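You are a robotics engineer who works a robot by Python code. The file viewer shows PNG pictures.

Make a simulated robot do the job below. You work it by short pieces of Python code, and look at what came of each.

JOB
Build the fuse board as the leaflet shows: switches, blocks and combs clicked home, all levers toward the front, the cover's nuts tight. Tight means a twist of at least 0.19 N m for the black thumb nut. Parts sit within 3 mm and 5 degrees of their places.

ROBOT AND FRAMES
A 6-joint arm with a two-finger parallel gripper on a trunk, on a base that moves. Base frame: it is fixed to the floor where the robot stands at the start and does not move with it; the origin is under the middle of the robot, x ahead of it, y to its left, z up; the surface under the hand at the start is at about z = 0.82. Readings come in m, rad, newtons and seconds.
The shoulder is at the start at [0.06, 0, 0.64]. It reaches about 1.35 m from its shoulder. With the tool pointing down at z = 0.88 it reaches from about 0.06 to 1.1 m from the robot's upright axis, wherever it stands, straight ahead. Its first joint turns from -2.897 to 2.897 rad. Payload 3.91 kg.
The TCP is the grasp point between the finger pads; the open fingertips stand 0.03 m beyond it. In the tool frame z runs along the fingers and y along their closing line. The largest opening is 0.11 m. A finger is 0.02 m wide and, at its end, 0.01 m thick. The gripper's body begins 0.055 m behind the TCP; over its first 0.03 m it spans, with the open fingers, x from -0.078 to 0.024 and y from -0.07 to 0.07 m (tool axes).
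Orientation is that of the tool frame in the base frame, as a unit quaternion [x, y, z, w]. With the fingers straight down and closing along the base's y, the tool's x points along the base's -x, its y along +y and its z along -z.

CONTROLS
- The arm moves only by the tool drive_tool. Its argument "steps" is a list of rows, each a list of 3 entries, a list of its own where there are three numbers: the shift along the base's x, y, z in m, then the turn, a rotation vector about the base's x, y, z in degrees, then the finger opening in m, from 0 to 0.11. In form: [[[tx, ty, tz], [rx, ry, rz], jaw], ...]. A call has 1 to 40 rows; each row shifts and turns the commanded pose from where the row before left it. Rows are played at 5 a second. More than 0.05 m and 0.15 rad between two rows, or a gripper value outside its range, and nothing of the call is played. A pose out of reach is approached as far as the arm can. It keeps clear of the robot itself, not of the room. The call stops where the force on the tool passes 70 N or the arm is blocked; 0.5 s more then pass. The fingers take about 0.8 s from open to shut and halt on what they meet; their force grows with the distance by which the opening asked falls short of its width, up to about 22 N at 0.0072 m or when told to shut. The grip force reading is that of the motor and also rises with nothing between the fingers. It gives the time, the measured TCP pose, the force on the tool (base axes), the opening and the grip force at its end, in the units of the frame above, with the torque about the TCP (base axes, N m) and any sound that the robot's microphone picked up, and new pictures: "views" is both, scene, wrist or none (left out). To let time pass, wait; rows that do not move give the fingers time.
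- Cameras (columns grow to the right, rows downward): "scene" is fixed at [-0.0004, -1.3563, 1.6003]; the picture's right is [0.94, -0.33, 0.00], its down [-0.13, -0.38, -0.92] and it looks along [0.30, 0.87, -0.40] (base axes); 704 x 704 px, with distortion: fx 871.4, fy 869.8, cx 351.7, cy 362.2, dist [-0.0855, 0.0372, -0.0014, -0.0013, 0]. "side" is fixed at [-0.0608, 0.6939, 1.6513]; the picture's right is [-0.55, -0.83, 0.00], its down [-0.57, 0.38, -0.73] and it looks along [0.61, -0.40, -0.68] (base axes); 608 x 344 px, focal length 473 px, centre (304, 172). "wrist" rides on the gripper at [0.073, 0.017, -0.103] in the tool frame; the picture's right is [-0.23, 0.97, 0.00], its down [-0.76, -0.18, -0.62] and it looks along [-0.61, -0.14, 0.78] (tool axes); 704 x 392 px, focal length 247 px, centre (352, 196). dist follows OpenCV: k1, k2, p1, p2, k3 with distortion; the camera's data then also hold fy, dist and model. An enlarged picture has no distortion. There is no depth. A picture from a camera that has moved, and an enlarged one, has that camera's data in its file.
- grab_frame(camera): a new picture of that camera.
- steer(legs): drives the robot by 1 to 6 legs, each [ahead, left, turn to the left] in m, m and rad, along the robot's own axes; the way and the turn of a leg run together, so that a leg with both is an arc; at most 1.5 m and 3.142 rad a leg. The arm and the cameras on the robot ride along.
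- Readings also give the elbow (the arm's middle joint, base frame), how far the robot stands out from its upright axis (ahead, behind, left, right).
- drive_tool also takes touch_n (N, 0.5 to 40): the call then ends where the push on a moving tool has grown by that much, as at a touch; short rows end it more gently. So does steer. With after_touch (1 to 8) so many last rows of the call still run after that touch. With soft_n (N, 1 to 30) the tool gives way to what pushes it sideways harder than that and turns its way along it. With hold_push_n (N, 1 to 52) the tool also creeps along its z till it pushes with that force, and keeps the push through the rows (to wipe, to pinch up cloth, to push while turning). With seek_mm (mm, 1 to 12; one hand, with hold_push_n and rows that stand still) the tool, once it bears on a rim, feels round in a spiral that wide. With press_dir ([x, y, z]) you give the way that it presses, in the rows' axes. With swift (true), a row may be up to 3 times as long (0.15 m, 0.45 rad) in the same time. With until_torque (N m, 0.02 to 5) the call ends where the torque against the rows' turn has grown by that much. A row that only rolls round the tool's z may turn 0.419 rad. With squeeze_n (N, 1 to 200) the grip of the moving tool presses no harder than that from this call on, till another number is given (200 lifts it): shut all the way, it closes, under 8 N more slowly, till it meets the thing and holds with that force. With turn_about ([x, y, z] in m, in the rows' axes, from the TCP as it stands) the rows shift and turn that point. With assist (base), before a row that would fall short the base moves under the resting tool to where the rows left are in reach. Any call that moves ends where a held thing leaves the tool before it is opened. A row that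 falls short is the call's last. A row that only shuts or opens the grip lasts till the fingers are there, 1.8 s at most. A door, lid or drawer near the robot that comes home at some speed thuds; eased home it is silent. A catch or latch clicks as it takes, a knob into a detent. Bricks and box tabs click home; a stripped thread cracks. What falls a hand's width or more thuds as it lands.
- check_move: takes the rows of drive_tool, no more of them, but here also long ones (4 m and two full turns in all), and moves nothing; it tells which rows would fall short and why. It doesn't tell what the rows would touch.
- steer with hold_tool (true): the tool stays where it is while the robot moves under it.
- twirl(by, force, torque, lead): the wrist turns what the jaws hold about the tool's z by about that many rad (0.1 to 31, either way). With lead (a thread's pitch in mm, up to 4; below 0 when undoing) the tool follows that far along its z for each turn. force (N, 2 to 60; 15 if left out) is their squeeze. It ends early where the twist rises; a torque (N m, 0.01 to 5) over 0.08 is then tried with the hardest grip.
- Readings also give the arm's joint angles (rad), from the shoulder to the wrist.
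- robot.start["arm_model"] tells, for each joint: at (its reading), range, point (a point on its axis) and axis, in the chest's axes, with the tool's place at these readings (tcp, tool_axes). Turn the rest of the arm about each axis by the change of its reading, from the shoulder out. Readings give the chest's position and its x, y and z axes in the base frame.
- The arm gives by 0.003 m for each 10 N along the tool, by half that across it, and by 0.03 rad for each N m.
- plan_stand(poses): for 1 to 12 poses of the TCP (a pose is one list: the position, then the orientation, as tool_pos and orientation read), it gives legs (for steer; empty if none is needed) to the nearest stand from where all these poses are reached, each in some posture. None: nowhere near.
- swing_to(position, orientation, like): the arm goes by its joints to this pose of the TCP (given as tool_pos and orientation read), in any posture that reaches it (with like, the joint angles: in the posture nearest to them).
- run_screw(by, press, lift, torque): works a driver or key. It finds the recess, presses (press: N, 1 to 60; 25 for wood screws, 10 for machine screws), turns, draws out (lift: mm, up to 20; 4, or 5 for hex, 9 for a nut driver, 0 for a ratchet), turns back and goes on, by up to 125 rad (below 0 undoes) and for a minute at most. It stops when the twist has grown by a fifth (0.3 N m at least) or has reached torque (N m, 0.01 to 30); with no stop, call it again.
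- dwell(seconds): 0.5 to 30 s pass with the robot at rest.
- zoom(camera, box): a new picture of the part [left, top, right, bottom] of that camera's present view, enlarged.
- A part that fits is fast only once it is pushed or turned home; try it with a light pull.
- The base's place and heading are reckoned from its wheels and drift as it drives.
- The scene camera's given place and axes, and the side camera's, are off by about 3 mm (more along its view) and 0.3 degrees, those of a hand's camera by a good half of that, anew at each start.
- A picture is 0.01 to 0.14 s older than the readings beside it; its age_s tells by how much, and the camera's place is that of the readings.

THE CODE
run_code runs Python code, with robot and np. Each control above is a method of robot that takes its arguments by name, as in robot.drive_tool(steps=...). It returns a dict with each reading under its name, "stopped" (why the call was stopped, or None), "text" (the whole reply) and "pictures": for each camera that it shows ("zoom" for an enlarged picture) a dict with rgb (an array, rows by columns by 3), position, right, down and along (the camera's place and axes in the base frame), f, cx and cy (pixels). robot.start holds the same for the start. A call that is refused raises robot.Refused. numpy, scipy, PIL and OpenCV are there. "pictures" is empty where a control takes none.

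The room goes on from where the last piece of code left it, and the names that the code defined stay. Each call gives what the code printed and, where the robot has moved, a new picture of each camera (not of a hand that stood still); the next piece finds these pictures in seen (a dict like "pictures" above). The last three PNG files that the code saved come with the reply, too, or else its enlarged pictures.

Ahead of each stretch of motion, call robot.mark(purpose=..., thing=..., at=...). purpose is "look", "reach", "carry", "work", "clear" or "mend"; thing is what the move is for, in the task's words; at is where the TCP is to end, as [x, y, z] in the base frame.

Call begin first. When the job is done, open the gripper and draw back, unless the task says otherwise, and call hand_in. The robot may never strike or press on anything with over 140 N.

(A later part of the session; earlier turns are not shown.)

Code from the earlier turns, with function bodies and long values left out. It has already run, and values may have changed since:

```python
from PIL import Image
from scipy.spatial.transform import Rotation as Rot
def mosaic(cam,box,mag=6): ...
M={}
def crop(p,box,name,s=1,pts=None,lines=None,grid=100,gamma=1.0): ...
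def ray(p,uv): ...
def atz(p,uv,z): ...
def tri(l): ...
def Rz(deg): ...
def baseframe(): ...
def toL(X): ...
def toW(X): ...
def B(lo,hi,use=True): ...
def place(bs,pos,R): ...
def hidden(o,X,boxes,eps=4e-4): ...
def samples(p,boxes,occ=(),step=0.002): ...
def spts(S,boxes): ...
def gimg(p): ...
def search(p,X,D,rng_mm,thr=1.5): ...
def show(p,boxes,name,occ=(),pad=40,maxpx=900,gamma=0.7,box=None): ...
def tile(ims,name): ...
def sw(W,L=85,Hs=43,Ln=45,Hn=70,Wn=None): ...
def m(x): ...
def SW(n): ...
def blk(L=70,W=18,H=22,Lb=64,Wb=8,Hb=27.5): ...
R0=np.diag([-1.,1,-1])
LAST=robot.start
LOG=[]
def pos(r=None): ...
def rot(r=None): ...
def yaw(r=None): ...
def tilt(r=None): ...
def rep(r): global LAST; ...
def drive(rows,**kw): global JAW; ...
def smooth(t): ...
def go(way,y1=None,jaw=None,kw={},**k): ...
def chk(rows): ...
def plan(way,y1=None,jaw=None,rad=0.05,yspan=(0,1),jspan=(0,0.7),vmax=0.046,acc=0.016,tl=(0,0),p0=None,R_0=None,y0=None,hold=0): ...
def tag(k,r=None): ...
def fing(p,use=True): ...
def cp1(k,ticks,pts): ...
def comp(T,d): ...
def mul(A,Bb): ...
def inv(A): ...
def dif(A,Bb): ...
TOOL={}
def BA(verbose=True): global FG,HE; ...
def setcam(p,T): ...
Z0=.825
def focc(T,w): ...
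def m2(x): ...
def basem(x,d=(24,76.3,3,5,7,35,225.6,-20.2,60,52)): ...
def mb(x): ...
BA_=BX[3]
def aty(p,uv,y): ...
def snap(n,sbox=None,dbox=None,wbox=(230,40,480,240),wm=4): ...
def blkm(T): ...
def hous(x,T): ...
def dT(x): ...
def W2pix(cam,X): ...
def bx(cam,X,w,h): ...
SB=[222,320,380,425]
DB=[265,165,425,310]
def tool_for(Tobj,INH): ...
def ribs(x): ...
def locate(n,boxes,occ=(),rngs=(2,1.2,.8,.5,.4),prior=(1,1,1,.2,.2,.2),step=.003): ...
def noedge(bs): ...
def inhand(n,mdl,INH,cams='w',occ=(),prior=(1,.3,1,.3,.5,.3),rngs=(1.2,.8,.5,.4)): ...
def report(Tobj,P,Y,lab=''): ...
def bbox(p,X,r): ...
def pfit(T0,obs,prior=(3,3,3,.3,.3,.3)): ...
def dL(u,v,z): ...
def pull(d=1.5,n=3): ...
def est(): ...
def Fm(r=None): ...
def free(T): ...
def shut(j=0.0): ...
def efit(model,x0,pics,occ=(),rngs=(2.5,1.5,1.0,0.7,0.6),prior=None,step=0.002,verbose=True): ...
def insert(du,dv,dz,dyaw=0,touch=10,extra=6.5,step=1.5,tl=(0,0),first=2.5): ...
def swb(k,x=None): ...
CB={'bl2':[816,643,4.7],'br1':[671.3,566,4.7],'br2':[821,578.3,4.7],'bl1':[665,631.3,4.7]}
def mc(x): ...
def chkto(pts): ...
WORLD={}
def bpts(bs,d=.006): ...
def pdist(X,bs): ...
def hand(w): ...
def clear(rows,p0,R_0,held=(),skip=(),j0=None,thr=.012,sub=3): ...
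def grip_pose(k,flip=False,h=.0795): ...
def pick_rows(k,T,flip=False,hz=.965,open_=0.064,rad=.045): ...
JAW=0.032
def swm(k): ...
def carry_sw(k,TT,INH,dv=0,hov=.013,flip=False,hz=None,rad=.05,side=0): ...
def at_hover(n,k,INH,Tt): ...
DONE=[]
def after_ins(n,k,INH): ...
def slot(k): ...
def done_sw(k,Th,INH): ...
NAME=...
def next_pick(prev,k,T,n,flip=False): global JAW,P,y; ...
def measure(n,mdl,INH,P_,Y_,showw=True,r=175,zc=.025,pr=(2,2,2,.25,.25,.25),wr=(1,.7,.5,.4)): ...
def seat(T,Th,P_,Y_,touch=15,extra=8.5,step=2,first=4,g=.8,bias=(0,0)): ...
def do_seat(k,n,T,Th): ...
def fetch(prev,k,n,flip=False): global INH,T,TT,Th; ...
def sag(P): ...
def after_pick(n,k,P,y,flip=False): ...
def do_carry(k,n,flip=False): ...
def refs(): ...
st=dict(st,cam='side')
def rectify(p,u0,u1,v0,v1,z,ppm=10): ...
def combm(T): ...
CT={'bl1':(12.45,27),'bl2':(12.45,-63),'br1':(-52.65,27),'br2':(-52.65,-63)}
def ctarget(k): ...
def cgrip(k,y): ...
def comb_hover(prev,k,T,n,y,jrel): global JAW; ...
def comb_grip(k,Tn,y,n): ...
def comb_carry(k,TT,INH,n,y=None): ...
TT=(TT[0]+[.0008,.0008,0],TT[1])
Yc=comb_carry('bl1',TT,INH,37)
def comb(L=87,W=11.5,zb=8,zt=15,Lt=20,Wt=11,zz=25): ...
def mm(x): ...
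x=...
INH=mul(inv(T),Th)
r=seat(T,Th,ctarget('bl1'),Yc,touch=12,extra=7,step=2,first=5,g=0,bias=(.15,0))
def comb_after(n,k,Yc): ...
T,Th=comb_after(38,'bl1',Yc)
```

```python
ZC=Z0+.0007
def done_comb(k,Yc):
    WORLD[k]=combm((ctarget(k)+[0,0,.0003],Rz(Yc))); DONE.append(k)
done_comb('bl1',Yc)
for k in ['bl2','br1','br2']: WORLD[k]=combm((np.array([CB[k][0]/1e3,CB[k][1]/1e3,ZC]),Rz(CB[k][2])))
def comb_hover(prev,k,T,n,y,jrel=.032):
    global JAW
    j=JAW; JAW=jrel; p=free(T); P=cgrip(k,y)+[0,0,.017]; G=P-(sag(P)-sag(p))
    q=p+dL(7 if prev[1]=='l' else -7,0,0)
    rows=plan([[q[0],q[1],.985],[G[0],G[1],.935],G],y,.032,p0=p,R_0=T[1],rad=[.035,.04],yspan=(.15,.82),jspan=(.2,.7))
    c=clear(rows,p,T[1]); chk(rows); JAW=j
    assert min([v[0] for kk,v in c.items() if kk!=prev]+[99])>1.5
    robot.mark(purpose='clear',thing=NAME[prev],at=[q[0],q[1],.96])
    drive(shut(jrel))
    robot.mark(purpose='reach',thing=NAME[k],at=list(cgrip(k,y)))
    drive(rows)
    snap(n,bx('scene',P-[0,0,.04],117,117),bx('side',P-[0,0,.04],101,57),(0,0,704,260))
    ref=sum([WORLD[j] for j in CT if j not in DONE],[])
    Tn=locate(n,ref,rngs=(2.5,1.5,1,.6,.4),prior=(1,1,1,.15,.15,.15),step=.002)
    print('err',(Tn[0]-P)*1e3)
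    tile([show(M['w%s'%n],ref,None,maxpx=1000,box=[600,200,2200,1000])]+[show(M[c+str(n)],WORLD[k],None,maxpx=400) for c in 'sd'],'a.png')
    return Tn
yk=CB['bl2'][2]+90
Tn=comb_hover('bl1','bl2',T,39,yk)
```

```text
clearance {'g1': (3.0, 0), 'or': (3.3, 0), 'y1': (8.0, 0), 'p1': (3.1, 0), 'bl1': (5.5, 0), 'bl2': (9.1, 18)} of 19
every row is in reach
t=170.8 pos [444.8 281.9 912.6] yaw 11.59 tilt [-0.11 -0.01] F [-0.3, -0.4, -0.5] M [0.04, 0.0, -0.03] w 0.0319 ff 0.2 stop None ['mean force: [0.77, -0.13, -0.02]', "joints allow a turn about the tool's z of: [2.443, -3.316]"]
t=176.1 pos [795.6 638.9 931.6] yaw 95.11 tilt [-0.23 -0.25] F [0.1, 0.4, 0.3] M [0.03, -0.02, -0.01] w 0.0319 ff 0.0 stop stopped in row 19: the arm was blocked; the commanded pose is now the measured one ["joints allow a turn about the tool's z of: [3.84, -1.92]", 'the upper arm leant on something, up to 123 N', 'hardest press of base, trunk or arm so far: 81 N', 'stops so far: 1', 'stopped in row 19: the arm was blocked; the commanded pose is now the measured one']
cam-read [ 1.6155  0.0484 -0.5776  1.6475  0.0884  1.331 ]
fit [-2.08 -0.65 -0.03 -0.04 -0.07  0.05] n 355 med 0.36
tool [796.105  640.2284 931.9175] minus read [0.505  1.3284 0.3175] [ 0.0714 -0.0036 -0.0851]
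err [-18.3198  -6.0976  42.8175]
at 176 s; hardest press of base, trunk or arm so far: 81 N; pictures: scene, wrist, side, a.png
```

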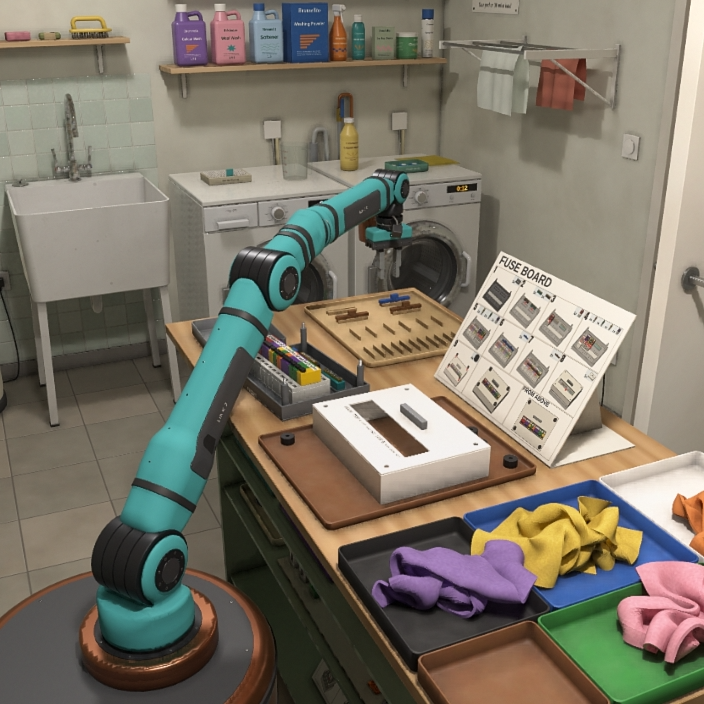

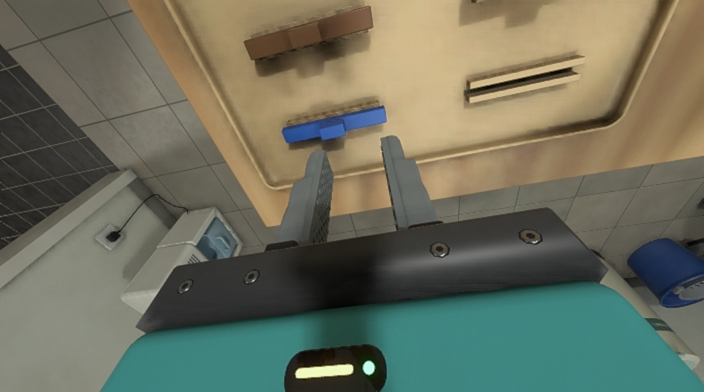

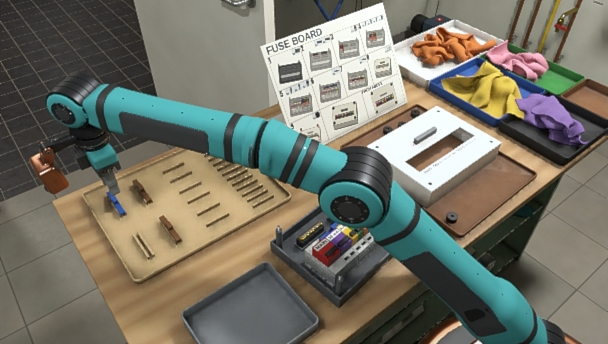

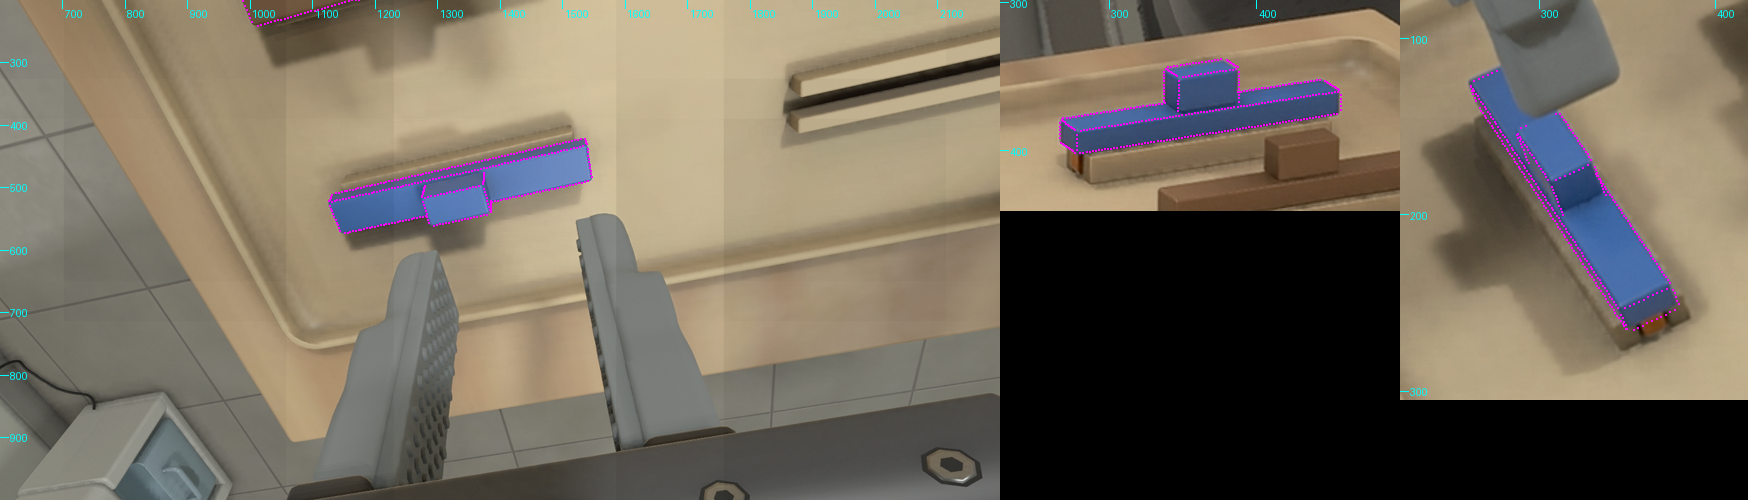

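```python
print(LAST['text'])
for l in LOG:
    if l['tool_pos'][0]>.63: print(l['tool_pos'],l['elbow'],l['joint angles'],l['chest position'])
M['sx']=mosaic('scene',[150,270,330,480],mag=4); M['dx']=mosaic('side',[250,180,520,344],mag=4)
Image.fromarray(M['sx']['rgb']).save('a.png'); 
show(M['dx'],refs(),'b.png',maxpx=1300,box=[0,0,M['dx']['rgb'].shape[1],M['dx']['rgb'].shape[0]])
# table's front edge, from the first pictures
for uv in [(1640,1690),(2200,1255),(2859,938)]: print(atz(M['d0'],uv,.822))
for uv in [(200,1805),(400,2200),(770,2600)]: print(atz(M['s0'],uv,.822))
crop(M['d0'],[1300,900,2859,1806],'c.png',s=.8)
```

```text
clock: 176.1
tool_pos: [0.7956, 0.6389, 0.9316]
orientation: [0.738, -0.675, 0.003, 0.0]
force: [0.1, 0.4, 0.3]
moment: [0.03, -0.02, -0.01]
grip_width: 0.0319
finger_force: 0.0
joint angles: [-0.717, 0.721, 0.0, 0.775, -0.007, 1.641, -0.942]
elbow: [0.3816, 0.2819, 1.0573]
joints allow a turn about the tool's z of: [3.84, -1.92]
the upper arm leant on something, up to 123 N
robot x, y, heading: [0.0021, -0.0002, -0.0]
stands out: [0.855, 0.305, 0.764, 0.305]
chest position: [0.0633, 0.0016, 0.6382]
chest axes: [[1.0, -0.0003, -0.0047], [0.0003, 1.0, -0.0033], [0.0047, 0.0033, 1.0]]
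hardest press of base, trunk or arm so far: 81 N
stops so far: 1
stopped in row 19: the arm was blocked; the commanded pose is now the measured one
[0.6483, 0.5188, 0.9095] [0.2351, 0.1544, 1.1855] [-0.724, 0.326, 0.0, 1.454, -0.002, 1.353, 2.391] [0.064, 0.003, 0.6399]
[0.6405, 0.6572, 0.9049] [0.2739, 0.2407, 1.1385] [-0.848, 0.496, 0.0, 1.203, -0.002, 1.442, 2.358] [0.0626, 0.002, 0.6386]
[0.7868, 0.359, 0.9062] [0.2932, 0.1165, 1.173] [-0.459, 0.379, 0.0, 1.381, 0.0, 1.384, 0.393] [0.0628, 0.0008, 0.6382]
[0.6509, 0.3502, 0.9074] [0.1833, 0.0715, 1.2169] [-0.536, 0.164, 0.0, 1.677, 0.002, 1.293, 0.466] [0.0625, 0.0005, 0.6387]
[0.7422, 0.3565, 0.905] [0.2548, 0.1033, 1.1913] [-0.482, 0.302, 0.0, 1.496, 0.003, 1.339, 0.408] [0.0625, 0.0009, 0.6387]
[0.75, 0.5686, 0.9052] [0.3208, 0.2167, 1.1309] [-0.691, 0.527, 0.0, 1.154, -0.005, 1.454, 0.634] [0.0637, 0.001, 0.6399]
[0.6953, 0.3497, 0.9053] [0.2188, 0.0876, 1.2058] [-0.501, 0.232, 0.0, 1.592, 0.003, 1.316, 0.433] [0.0631, 0.0021, 0.6396]
[0.881, 0.3664, 0.9049] [0.3747, 0.1384, 1.1257] [-0.419, 0.539, 0.0, 1.134, 0.007, 1.464, 0.333] [0.064, 0.0008, 0.6382]
[0.8322, 0.365, 0.9037] [0.3348, 0.1252, 1.151] [-0.44, 0.454, 0.0, 1.269, 0.007, 1.414, 0.374] [0.0628, 0.0013, 0.6394]
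[0.6644, 0.6269, 0.8863] [0.2792, 0.2275, 1.1416] [-0.805, 0.485, 0.0, 1.255, 0.002, 1.391, 2.29] [0.0632, 0.0025, 0.6379]
[0.6657, 0.6263, 0.8735] [0.2816, 0.2321, 1.1426] [-0.805, 0.492, 0.0, 1.269, -0.002, 1.381, 2.3] [0.0633, 0.0025, 0.6379]
[0.7956, 0.6389, 0.9316] [0.3816, 0.2819, 1.0573] [-0.717, 0.721, 0.0, 0.775, -0.007, 1.641, -0.942] [0.0633, 0.0016, 0.6382]
[0.3025 0.3603 0.822 ]
[0.3329 0.078  0.822 ]
[ 0.3039 -0.2717  0.822 ]
[0.2604 0.2145 0.822 ]
[ 0.2648 -0.0607  0.822 ]
[ 0.3085 -0.2867  0.822 ]
at 176 s; hardest press of base, trunk or arm so far: 81 N; pictures: a.png, b.png, c.png
```

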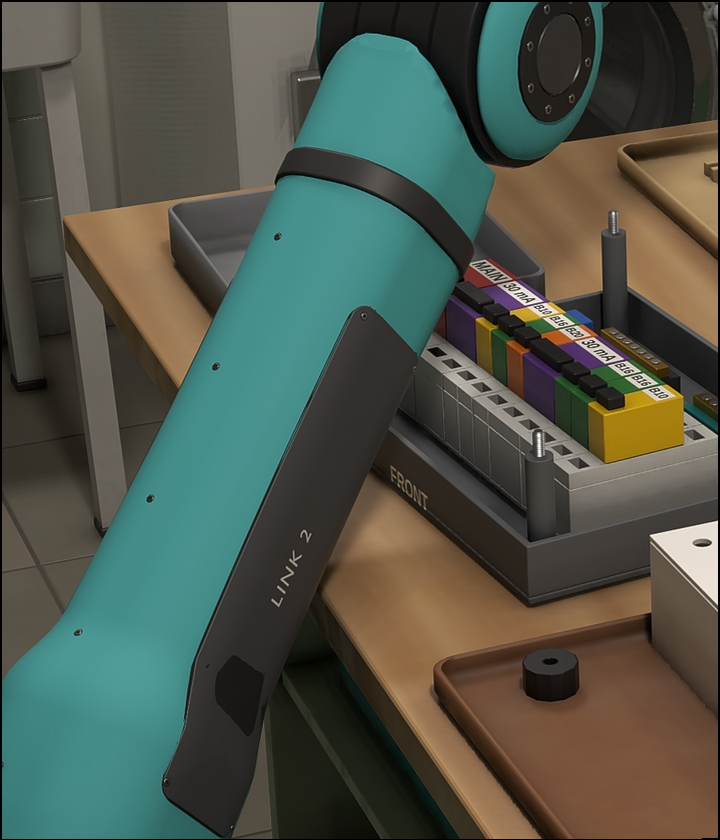

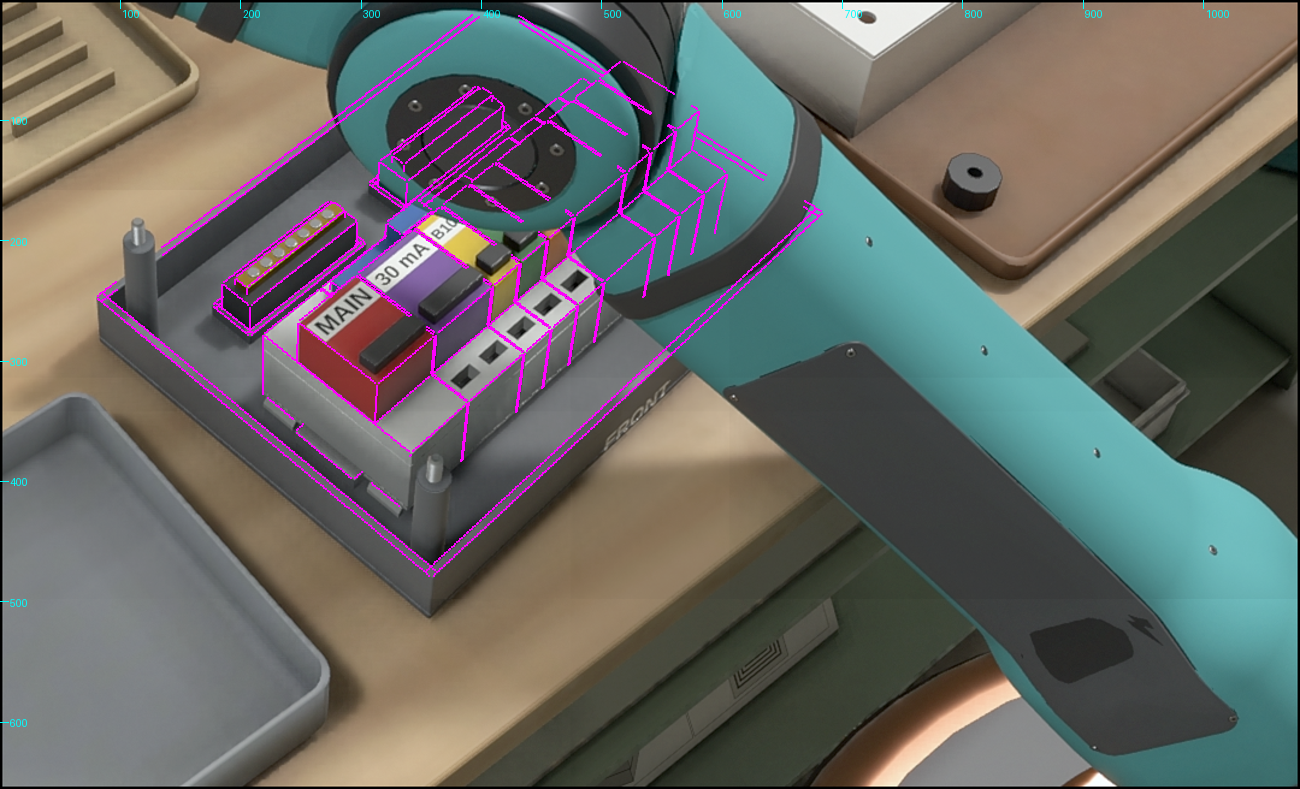

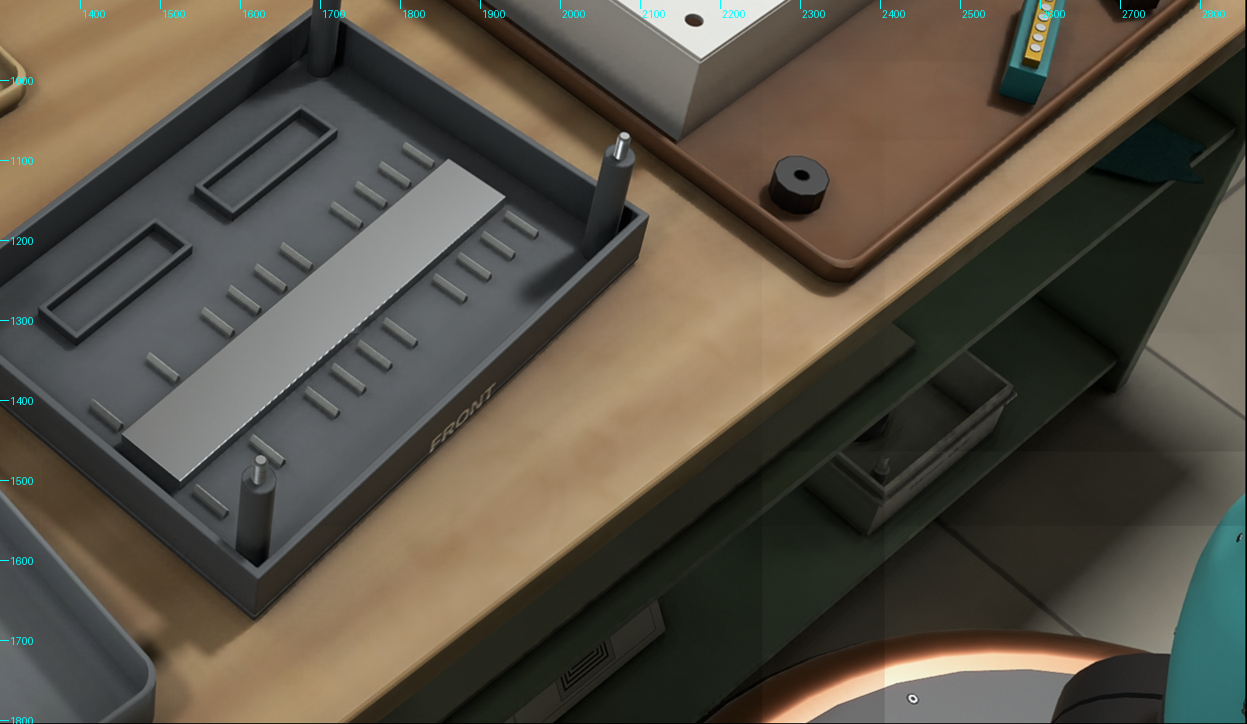

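```python
E1=atz(M['d0'],(1719,1800),.822); E2=atz(M['d0'],(2856,938),.822); print('edge',E1,E2)
ed=(E1-E2)/np.linalg.norm(E1-E2); TY=np.degrees(np.arctan2(-ed[0],ed[1])); print(TY)
sc0=robot.grab_frame(camera='scene')['pictures']['scene']
pz=robot.zoom(camera='scene',box=[0,380,324,704])['pictures']['zoom']; pz['cam']='scene'; Image.fromarray((255*(pz['rgb']/255.)**.6).astype(np.uint8)).save('a.png')
print('cabinet right foot',atz(M['d0'],(2697,1390),0.0), (atz(M['d0'],(2697,1390),0.0)-E2)@Rz(TY))
print('grey tray',[atz(st,u,.855) for u in[(269,262),(319,318),(181,316)]], atz(M['s0'],(450,1252),.855),atz(M['s0'],(610,1400),.855))
AM=robot.start['arm_model']
def armik(P,base):
    S=np.array([base[0]+.0615*np.cos(base[2]),base[1]+.0615*np.sin(base[2]),.639]); Wc=np.array(P)+[0,0,.205]; d=Wc-S; r=np.hypot(d[0],d[1]); D=np.linalg.norm(d); L1,L2=.5955,.5493
    a=np.arctan2(r,d[2])-np.arccos((L1*L1+D*D-L2*L2)/(2*L1*D)); h=np.r_[d[:2]/r,0]; q2=a-.075
    return S,S+L1*(h*np.sin(a)+np.array([0,0,np.cos(a)])),Wc,h*np.sin(q2)+np.array([0,0,np.cos(q2)]),q2
print(armik(pos(),(.002,0,0))[1::3],armik([.881,.3664,.9049],(.001,0,0))[1::3])
TABLE=place([B([0,-900,-30],[700,1100,0])],E2,TY)
GT=place([B([0,-90,0],[230,110,35])],[.265,.53,.822],3)
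def armclear(P,base):
    S,E,Wc,u,q2=armik(P,base); X=S+np.linspace(.05,.56,60)[:,None]*u; out={}
    for k,b in dict(table=TABLE,grey=GT,base=WORLD['base'],cover=WORLD['cover']).items(): out[k]=int(1e3*(min(pdist(X,b),pdist(E+np.linspace(0,1,30)[:,None]*(Wc-E),b))-.073))
    return out
print('now',armclear(pos(),(.002,0,0)))
for yb in[.1,.15,.2,.25,.3,.35]:
    b=(-.08*yb-.005,yb,0); print(yb,'bl2',armclear([.8144,.6463,.872],b),'n3',armclear([.696,-.199,.857],b))
```

```text
edge [0.2579 0.3626 0.822 ] [ 0.3046 -0.2707  0.822 ]
4.220803735129674
cabinet right foot [ 0.444  -0.7401  0.    ] [ 0.1045 -0.4784 -0.822 ]
grey tray [array([0.4599, 0.4328, 0.855 ]), array([0.2997, 0.419 , 0.855 ]), array([0.444 , 0.6314, 0.855 ])] [0.447  0.6218 0.855 ] [0.4661 0.4417 0.855 ]
(array([0.3867, 0.282 , 1.0521]), np.float64(0.7291891145160732)) (array([0.3798, 0.142 , 1.1225]), np.float64(0.5483165546858229))
now {'table': 0, 'grey': 156, 'base': 44, 'cover': 132}
0.1 bl2 {'table': 20, 'grey': 153, 'base': 61, 'cover': 195} n3 {'table': 112, 'grey': 328, 'base': 186, 'cover': 114}
0.15 bl2 {'table': 31, 'grey': 133, 'base': 60, 'cover': 228} n3 {'table': 105, 'grey': 289, 'base': 175, 'cover': 114}
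0.2 bl2 {'table': 40, 'grey': 111, 'base': 59, 'cover': 262} n3 {'table': 98, 'grey': 251, 'base': 164, 'cover': 114}
0.25 bl2 {'table': 47, 'grey': 91, 'base': 64, 'cover': 297} n3 {'table': 91, 'grey': 215, 'base': 150, 'cover': 114}
0.3 bl2 {'table': 54, 'grey': 74, 'base': 73, 'cover': 334} n3 {'table': 83, 'grey': 181, 'base': 136, 'cover': 112}
0.35 bl2 {'table': 59, 'grey': 65, 'base': 89, 'cover': 371} n3 {'table': 74, 'grey': 150, 'base': 122, 'cover': 109}
at 176 s; hardest press of base, trunk or arm so far: 81 N; pictures: a.png
```

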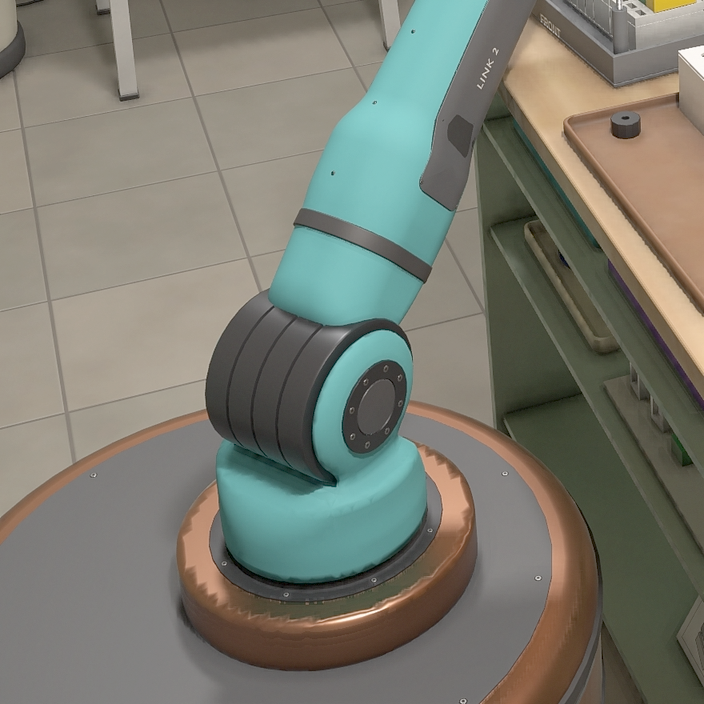

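```python
Pb=np.array([.770,.618,.94]); print(armclear(Pb,(.002,0,0)),[armclear(Pb,(.002-.1*y_,y_,0)) for y_ in(.05,.1,.22)])
robot.mark(purpose='mend',thing='upper arm off the table edge',at=list(Pb))
drive(plan([Pb],acc=.008))
assert 'leant' not in LAST['text']
robot.mark(purpose='mend',thing='stand for the far blue comb',at=list(Pb))
r=rep(robot.steer(legs=[[-0.022,0.22,0.0]],hold_tool=True)); print(r['text'])
P=pos()
snap(40,bx('scene',P-[0,0,.04],117,117),bx('side',P-[0,0,.04],101,57),(0,0,704,260))
ref=sum([WORLD[j] for j in CT if j not in DONE],[])
show(M['w40'],ref,'a.png',maxpx=1400,box=[600,0,2400,1000])
```

```text
{'table': 21, 'grey': 185, 'base': 66, 'cover': 142} [{'table': 35, 'grey': 198, 'base': 86, 'cover': 172}, {'table': 46, 'grey': 189, 'base': 97, 'cover': 203}, {'table': 68, 'grey': 135, 'base': 100, 'cover': 283}]
t=178.3 pos [769.9 618.7 940.5] yaw 95.11 tilt [-0.32 -0.18] F [0.4, -0.9, 0.6] M [0.02, -0.01, -0.01] w 0.0319 ff 0.0 stop None ["joints allow a turn about the tool's z of: [3.84, -1.92]", 'hardest press of base, trunk or arm so far: 81 N', 'stops so far: 1']
t=183.2 pos [770.5 620.9 940.7] yaw 95.11 tilt [-0.32 -0.18] F [0.1, -0.1, -0.1] M [-0.01, 0.02, -0.01] w 0.0319 ff 0.2 stop None ['hardest press of base, trunk or arm so far: 81 N', 'stops so far: 1']
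clock: 183.2
tool_pos: [0.7705, 0.6209, 0.9407]
orientation: [0.738, -0.675, 0.003, 0.001]
force: [0.1, -0.1, -0.1]
moment: [-0.01, 0.02, -0.01]
grip_width: 0.0319
finger_force: 0.2
joint angles: [-0.501, 0.41, 0.0, 1.272, -0.007, 1.454, -1.159]
elbow: [0.2845, 0.3568, 1.1678]
robot x, y, heading: [-0.0195, 0.2216, 0.005]
stands out: [0.85, 0.305, 0.524, 0.305]
chest position: [0.0432, 0.2235, 0.6392]
chest axes: [[1.0, 0.0017, -0.0045], [-0.0017, 1.0, -0.0019], [0.0045, 0.0019, 1.0]]
hardest press of base, trunk or arm so far: 81 N
stops so far: 1
cam-read [ 1.6737 -0.3734 -0.2421  2.4058 -0.9887 -0.0545]
at 183 s; hardest press of base, trunk or arm so far: 81 N; pictures: scene, wrist, side, a.png
```

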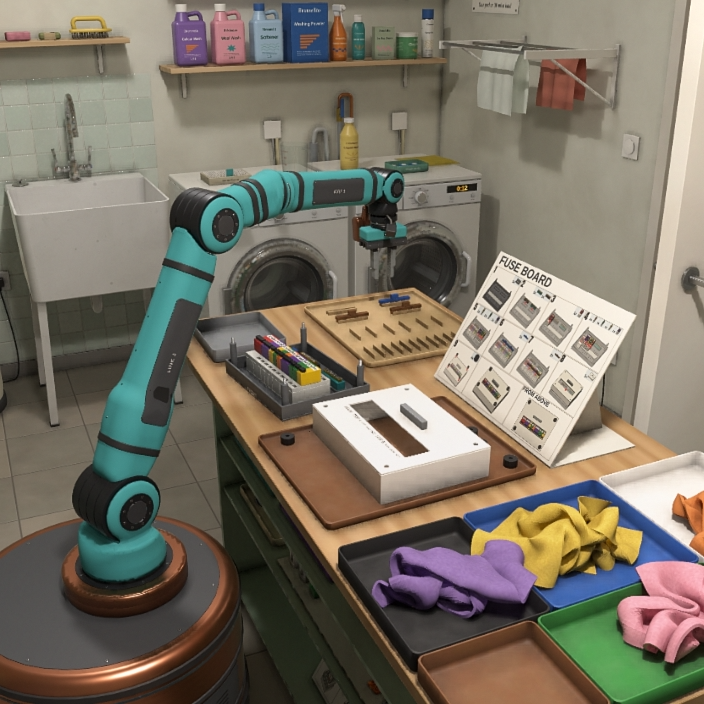

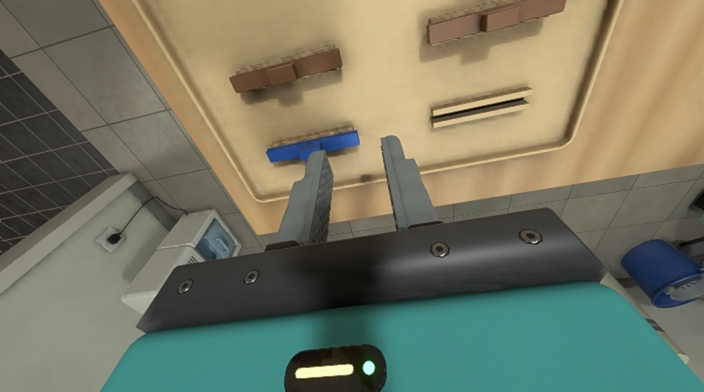

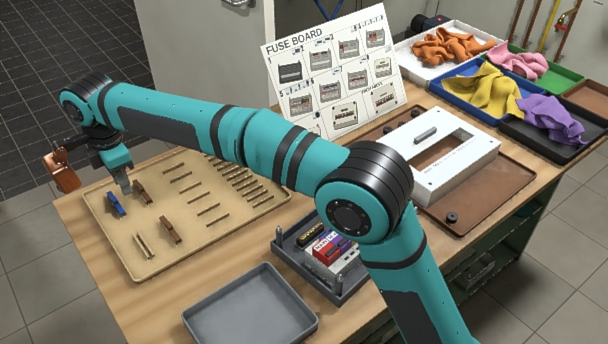

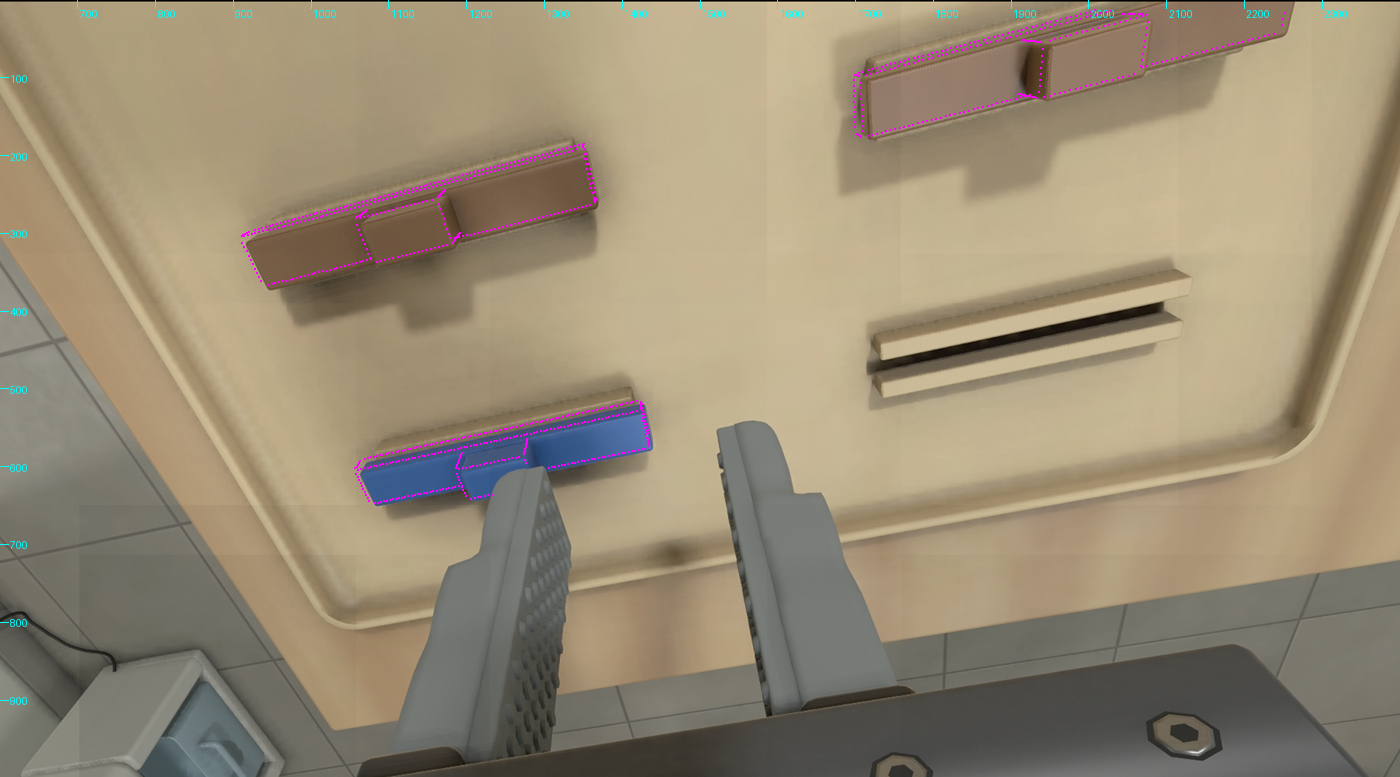

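```python
BASE=(-.0195,.2216,0.)
_clear=clear
def clear(rows,p0,R_0,**k):
    out=_clear(rows,p0,R_0,**k); p=np.array(p0); m={}
    for a,b,j in rows:
        p=p+np.array(a)
        for kk,v in armclear(p,BASE).items(): m[kk]=min(m.get(kk,999),v)
    print('arm',m); assert min(m.values())>22
    return out
Tn=locate(40,ref,rngs=(2.5,1.5,1,.6,.4),prior=(1.5,1.5,1,.15,.15,.3),step=.002)
def comb_grip(k,Tn,y,n,via=False):
    P=cgrip(k,y)+[0,0,.0003]
    rows=plan(([P+[0,0,.035]] if via else [])+[P],y,p0=Tn[0],R_0=Tn[1],acc=.008,yspan=(0,.7),rad=.02)
    clear(rows,Tn[0],Tn[1])
    robot.mark(purpose='reach',thing=NAME[k],at=list(P))
    drive(rows+shut())
    snap(n,bx('scene',P-[0,0,.04],117,117),bx('side',P-[0,0,.04],101,57),(130,0,580,260)); n=str(n)
    x=CB[k]; Tk=(np.array([x[0]/1e3,x[1]/1e3,ZC]),Rz(x[2]))
    RI=R0.T@Rz(90 if abs(x[2]-90-y)<10 else -90)
    I0=mul(inv((P,Rz(y)@R0)),Tk); I0=(np.array([I0[0][0],0,I0[0][2]]),RI)
    I=inhand(n,combm,I0,'w',prior=(.3,1,1,.3,.3,.5),rngs=(2,1.2,.8,.5,.4))
    x=efit(lambda x:combm(comp(Tk,dT(x))),np.zeros(6),[M['s'+n],M['d'+n]],noedge(sum([WORLD[j] for j in CT if j!=k],[])),rngs=(1.5,1.2,.7,.5),prior=[1,.4,.3,.2,.2,.5])
    Tk2=comp(Tk,dT(x)); T=(Tk2[0]-rot()@I[0],rot()); print('inhand',I[0]*1e3,'tool',T[0]*1e3,'err',(T[0]-P)*1e3,'vs read',(T[0]-TOOL[n][0])*1e3)
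    tile([show(M['w'+n],combm(mul(TOOL[n],I)),None,maxpx=700)]+[show(M[c+n],combm(Tk2),None,maxpx=350) for c in 'sd'],'c.png')
    return T,I
TT,INH=comb_grip('bl2',Tn,yk,41,via=True)
```

```text
fit [ 1.17 -0.88  0.48  0.05 -0.07  0.1 ] n 482 med 0.5
tool [771.7445 618.9976 940.3518] minus read [ 1.2445 -1.9024 -0.3482] [ 0.1044 -0.1152 -0.0965]
clearance {'bl2': (1.7, 6)} of 7
arm {'table': 42, 'grey': 102, 'base': 60, 'cover': 276}
t=185.4 pos [814.9 648.5 873.9] yaw 94.62 tilt [ 0.01 -0.16] F [-1.0, 0.5, 0.1] M [0.01, -0.01, 0.01] w 0.0191 ff 21.9 stop None ["joints allow a turn about the tool's z of: [4.014, -1.745]", 'hardest press of base, trunk or arm so far: 81 N', 'stops so far: 1']
cam-read [ 1.3492  0.7541  1.1902 -1.8455  1.6079 -3.3649]
fit [-0.08  0.67  0.08 -0.05 -0.05  0.01] n 138 med 0.27
fit [ 0.84 -0.25  0.07  0.04  0.14  0.03] n 201 med 0.84
inhand [ 2.6262  0.0812 46.621 ] tool [815.2832 645.4727 872.3934] err [ 0.8584 -0.8534 -0.0066] vs read [ 0.703  -2.3246 -0.9105]
at 185 s; hardest press of base, trunk or arm so far: 81 N; pictures: scene, wrist, side, c.png
```

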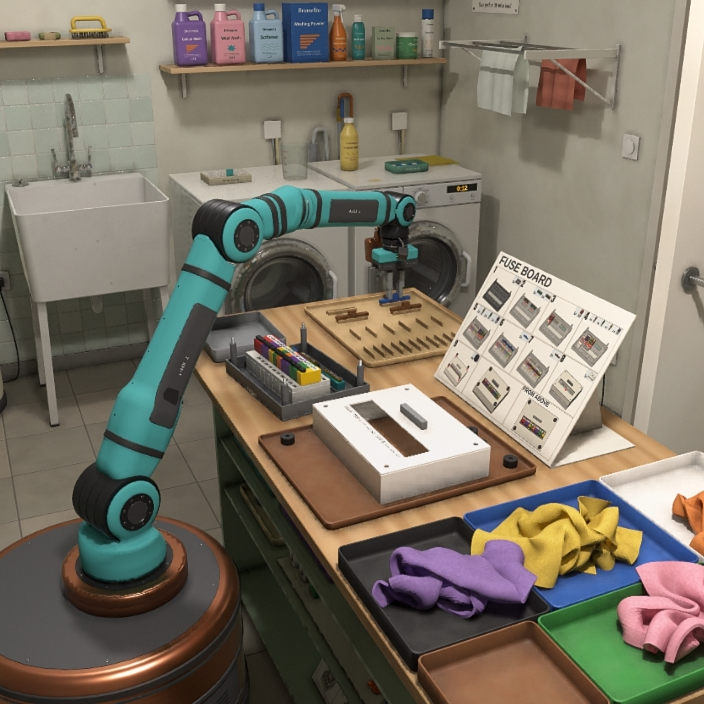

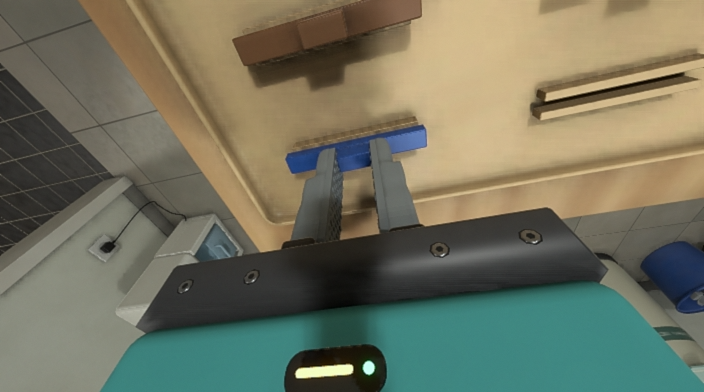

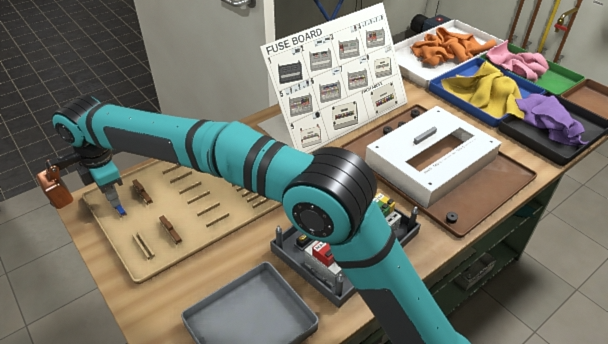

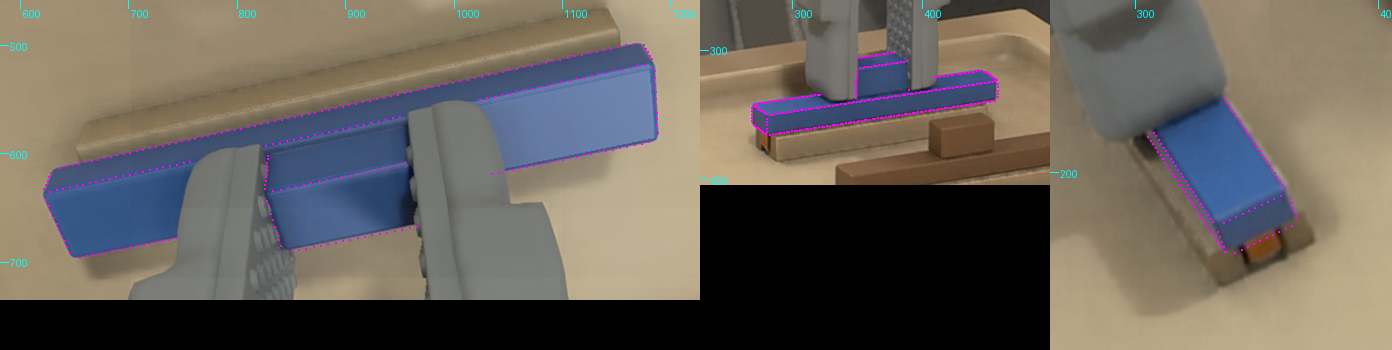

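```python
def comb_carry(k,TT,INH,n,y=None):
    y=BA_ if y is None else y
    Yc=np.degrees(np.arctan2(*(Rz(y)@R0@INH[1])[[1,0],0])); Yc=BA_+90*round((Yc-BA_)/90)
    du=2.5 if k[1]=='l' else -2.5; dv=-2 if k[2]=='2' else 0
    P=ctarget(k)+dL(du,dv,15.5)-Rz(y)@R0@INH[0]
    p=TT[0]; G=P-(sag(P)-sag(p)); top=G+dL(du*2,0,0)
    rows=plan([[p[0],p[1],.965],[top[0],top[1],.985],G],y,p0=p,rad=[.05,.03],yspan=(.15,.75))
    c=clear([[a,b,.0195] for a,b,j in rows],p,rot(),held=combm(INH),skip=[k],j0=.0195); chk(rows)
    assert min([v[0] for v in c.values()]+[99])>2.5
    robot.mark(purpose='carry',thing=NAME[k],at=list(P-dL(du,dv,15.5)))
    drive(rows)
    snap(n,SB,DB,(0,0,704,260)); n=str(n)
    return Yc
def comb_meas(n,k,Yc,cams='wsd'):
    n=str(n); Th=mul(TOOL[n],INH)
    T=locate(n,refs(),noedge(combm(Th)),rngs=(2.5,1.5,1,.7,.5,.4),prior=(2,2,1,.2,.2,.3)); Th=mul(T,INH); report(Th,ctarget(k),Yc,'nom')
    for cc in ['w',cams]:
        I=inhand(n,combm,INH,cc,occ=noedge(refs()),prior=(.5,.7,.7,.4,.3,.3)); Th=mul(T,I); report(Th,ctarget(k),Yc,cc)
    show(M['w'+n],refs()+combm(Th),'a.png',maxpx=1100,box=[950,300,1900,850])
    tile([show(M[c+n],refs()+combm(Th),None,maxpx=700,box=bbox(M[c+n],Th[0]+[0,0,.01],130),gamma=.6) for c in 'sd'],'b.png')
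    return T,Th
Yc=comb_carry('bl2',TT,INH,42)
T,Th=comb_meas(42,'bl2',Yc)
```

```text
clearance {'p2': (5.5, 19), 'g2': (5.5, 19), 'or': (7.5, 19), 'y2': (7.0, 19), 'g3': (5.5, 19), 'bl1': (9.0, 19)} of 20
arm {'table': 42, 'grey': 103, 'base': 60, 'cover': 218}
every row is in reach
t=190.8 pos [463.9 196.6 926.8] yaw 11.71 tilt [0.1  0.13] F [-0.2, -0.1, -0.1] M [-0.03, 0.03, 0.01] w 0.0191 ff 21.9 stop None ["joints allow a turn about the tool's z of: [3.142, -2.618]", 'hardest press of base, trunk or arm so far: 81 N', 'stops so far: 1']
cam-read [ 0.1634 -0.7486 -1.5397  0.8369 -0.9937  0.0999]
fit [ 1.01 -2.07  0.44  0.08 -0.03  0.3 ] n 1178 med 0.47
tool [463.3257 193.9806 927.1252] minus read [-0.5743 -2.6194  0.3252] [-0.0912 -0.0829 -0.3012]
nom off(u,v,z) [ 0.82  1.07 16.31] rot [-0.03  0.09 -0.25]
fit [ 0.05 -0.17  0.26 -0.01 -0.04  0.06] n 134 med 0.63
w off(u,v,z) [ 0.64  1.02 16.57] rot [-0.08  0.1  -0.19]
fit [ 0.09 -0.29  0.34  0.29  0.22  0.08] n 306 med 0.55
wsd off(u,v,z) [ 0.53  0.98 16.64] rot [ 0.19 -0.2  -0.17]
at 191 s; hardest press of base, trunk or arm so far: 81 N; pictures: scene, wrist, side, a.png, b.png
```

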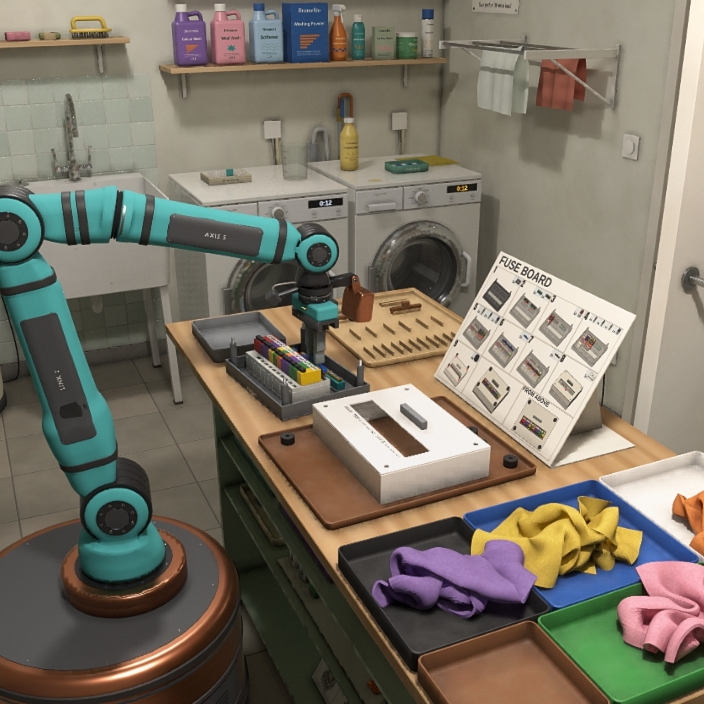

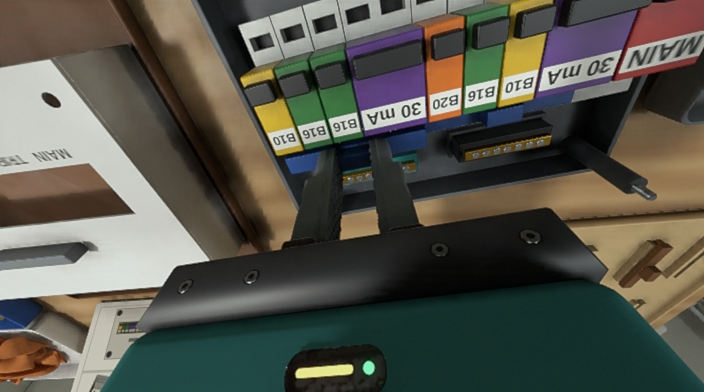

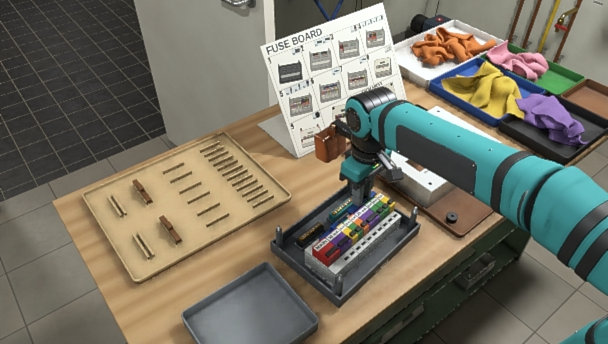

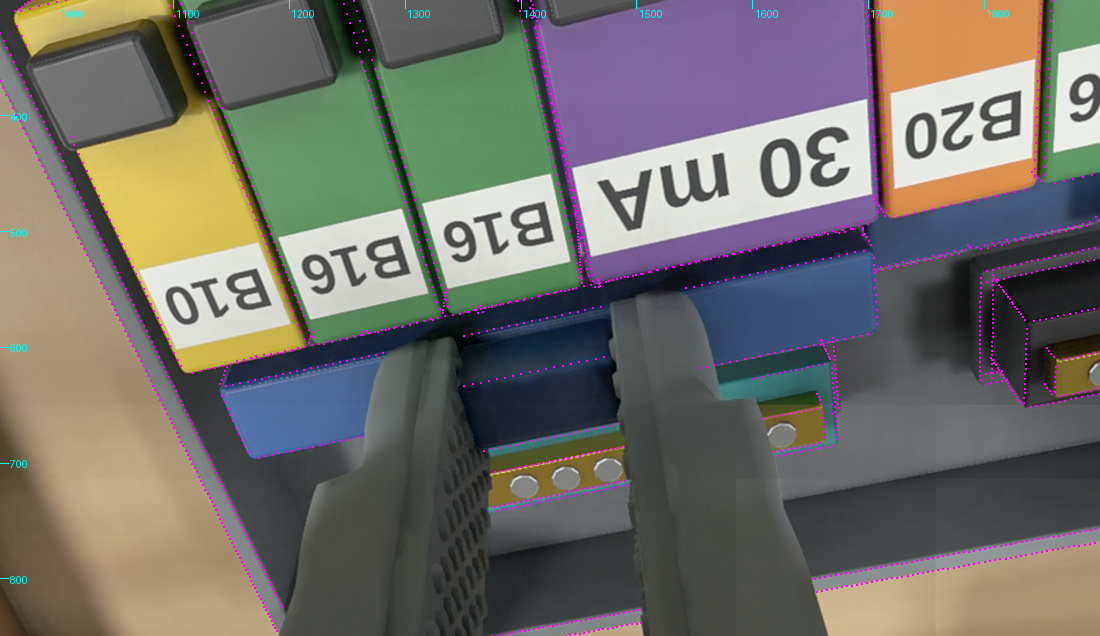

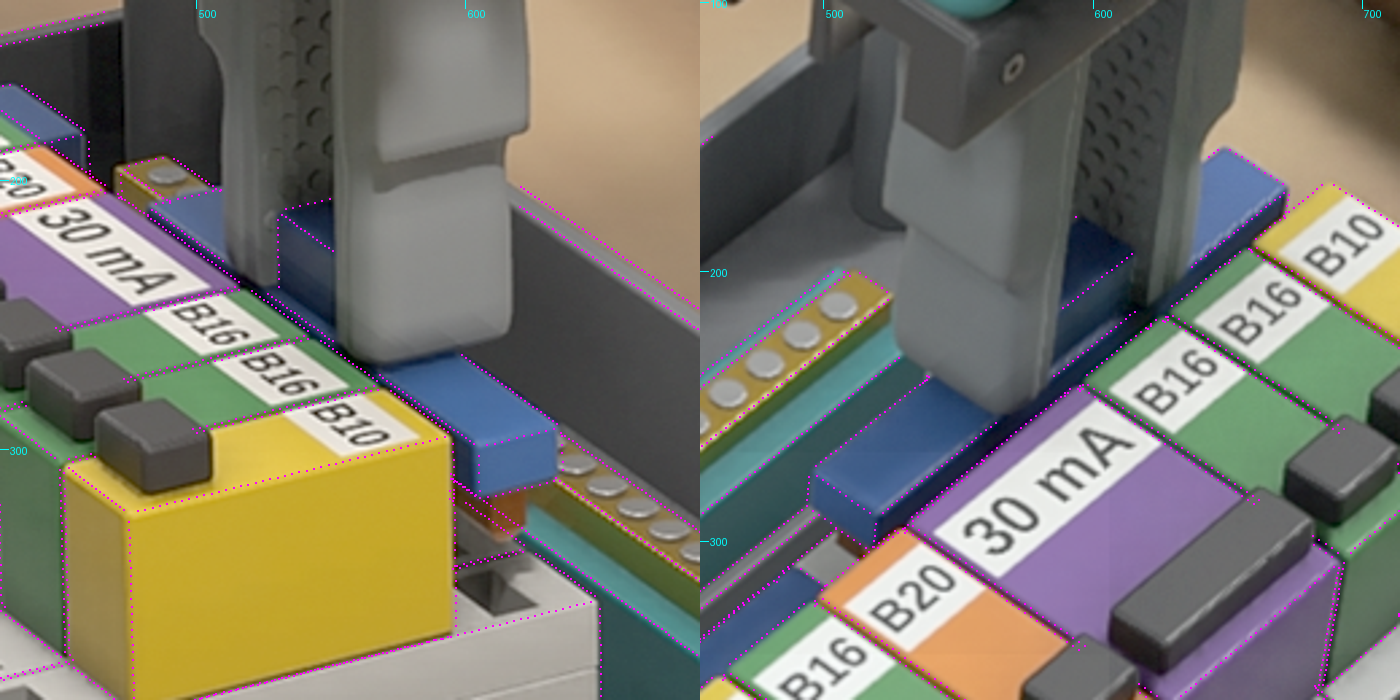

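```python
def comb_seat(k,n,T,Th,Yc):
    global INH
    INH=mul(inv(T),Th)
    robot.mark(purpose='work',thing=NAME[k],at=list(T[0]+ctarget(k)-Th[0]))
    yw=np.degrees(Rot.from_matrix(Rz(Yc)@Th[1].T).as_rotvec()[2]); d=(ctarget(k)-Th[0])@Rz(BA_)*1e3
    r=insert(d[0]+.1,d[1],d[2],yw*.8,touch=12,extra=7,step=2,first=5)
    if 'snap' in r['text'] or 'click' in r['text']: pull(1.3)
    snap(n,SB,DB,(0,0,704,260))
    return comb_meas(n,k,Yc)
T,Th=comb_seat('bl2',43,T,Th,Yc)
```

```text
t=193.7 pos [463.4 195.  910.5] yaw 11.71 tilt [0.1  0.13] F [1.0, -0.8, 0.4] M [-0.02, -0.02, 0.0] w 0.0191 ff 21.5 stop stopped in row 12: the force on the tool changed by as much as was asked; the commanded pose now lies on the row's line, as far along as the tool got ["joints allow a turn about the tool's z of: [3.142, -2.618]", 'heard: snap', 'hardest press of base, trunk or arm so far: 81 N', 'stops so far: 1', "stopped in row 12: the force on the tool changed by as much as was asked; the commanded pose now lies on the row's line, as far along as the tool got"]
t=194.6 pos [463.3 195.  910.5] yaw 11.71 tilt [0.1  0.13] F [2.1, 2.5, -2.3] M [0.01, -0.07, -0.03] w 0.0191 ff 22.4 stop None ['mean force: [1.55, 1.58, -2.15]', "joints allow a turn about the tool's z of: [3.142, -2.618]", 'hardest press of base, trunk or arm so far: 81 N', 'stops so far: 1']
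rise 0.0 {'mean force': [1.55, 1.58, -2.15]}
cam-read [-0.0048  0.5016  0.1133  1.0737 -3.0126  0.8656]
fit [ 0.64 -2.24 -0.47  0.09 -0.09  0.25] n 1132 med 0.5
tool [463.0764 192.9229 910.9093] minus read [-0.2236 -2.0771  0.4093] [-0.0823 -0.1965 -0.2762]
nom off(u,v,z) [ 0.16 -0.02  0.42] rot [ 0.17 -0.32 -0.14]
fit [-0.25  0.08  0.24  0.05 -0.04 -0.03] n 45 med 0.27
w off(u,v,z) [0.24 0.23 0.66] rot [ 0.13 -0.37 -0.17]
fit [ 0.02 -0.03  0.05  0.21  0.04 -0.09] n 110 med 0.65
wsd off(u,v,z) [ 0.13 -0.03  0.47] rot [ 0.21 -0.53 -0.23]
at 195 s; hardest press of base, trunk or arm so far: 81 N; pictures: scene, wrist, side, a.png, b.png
```

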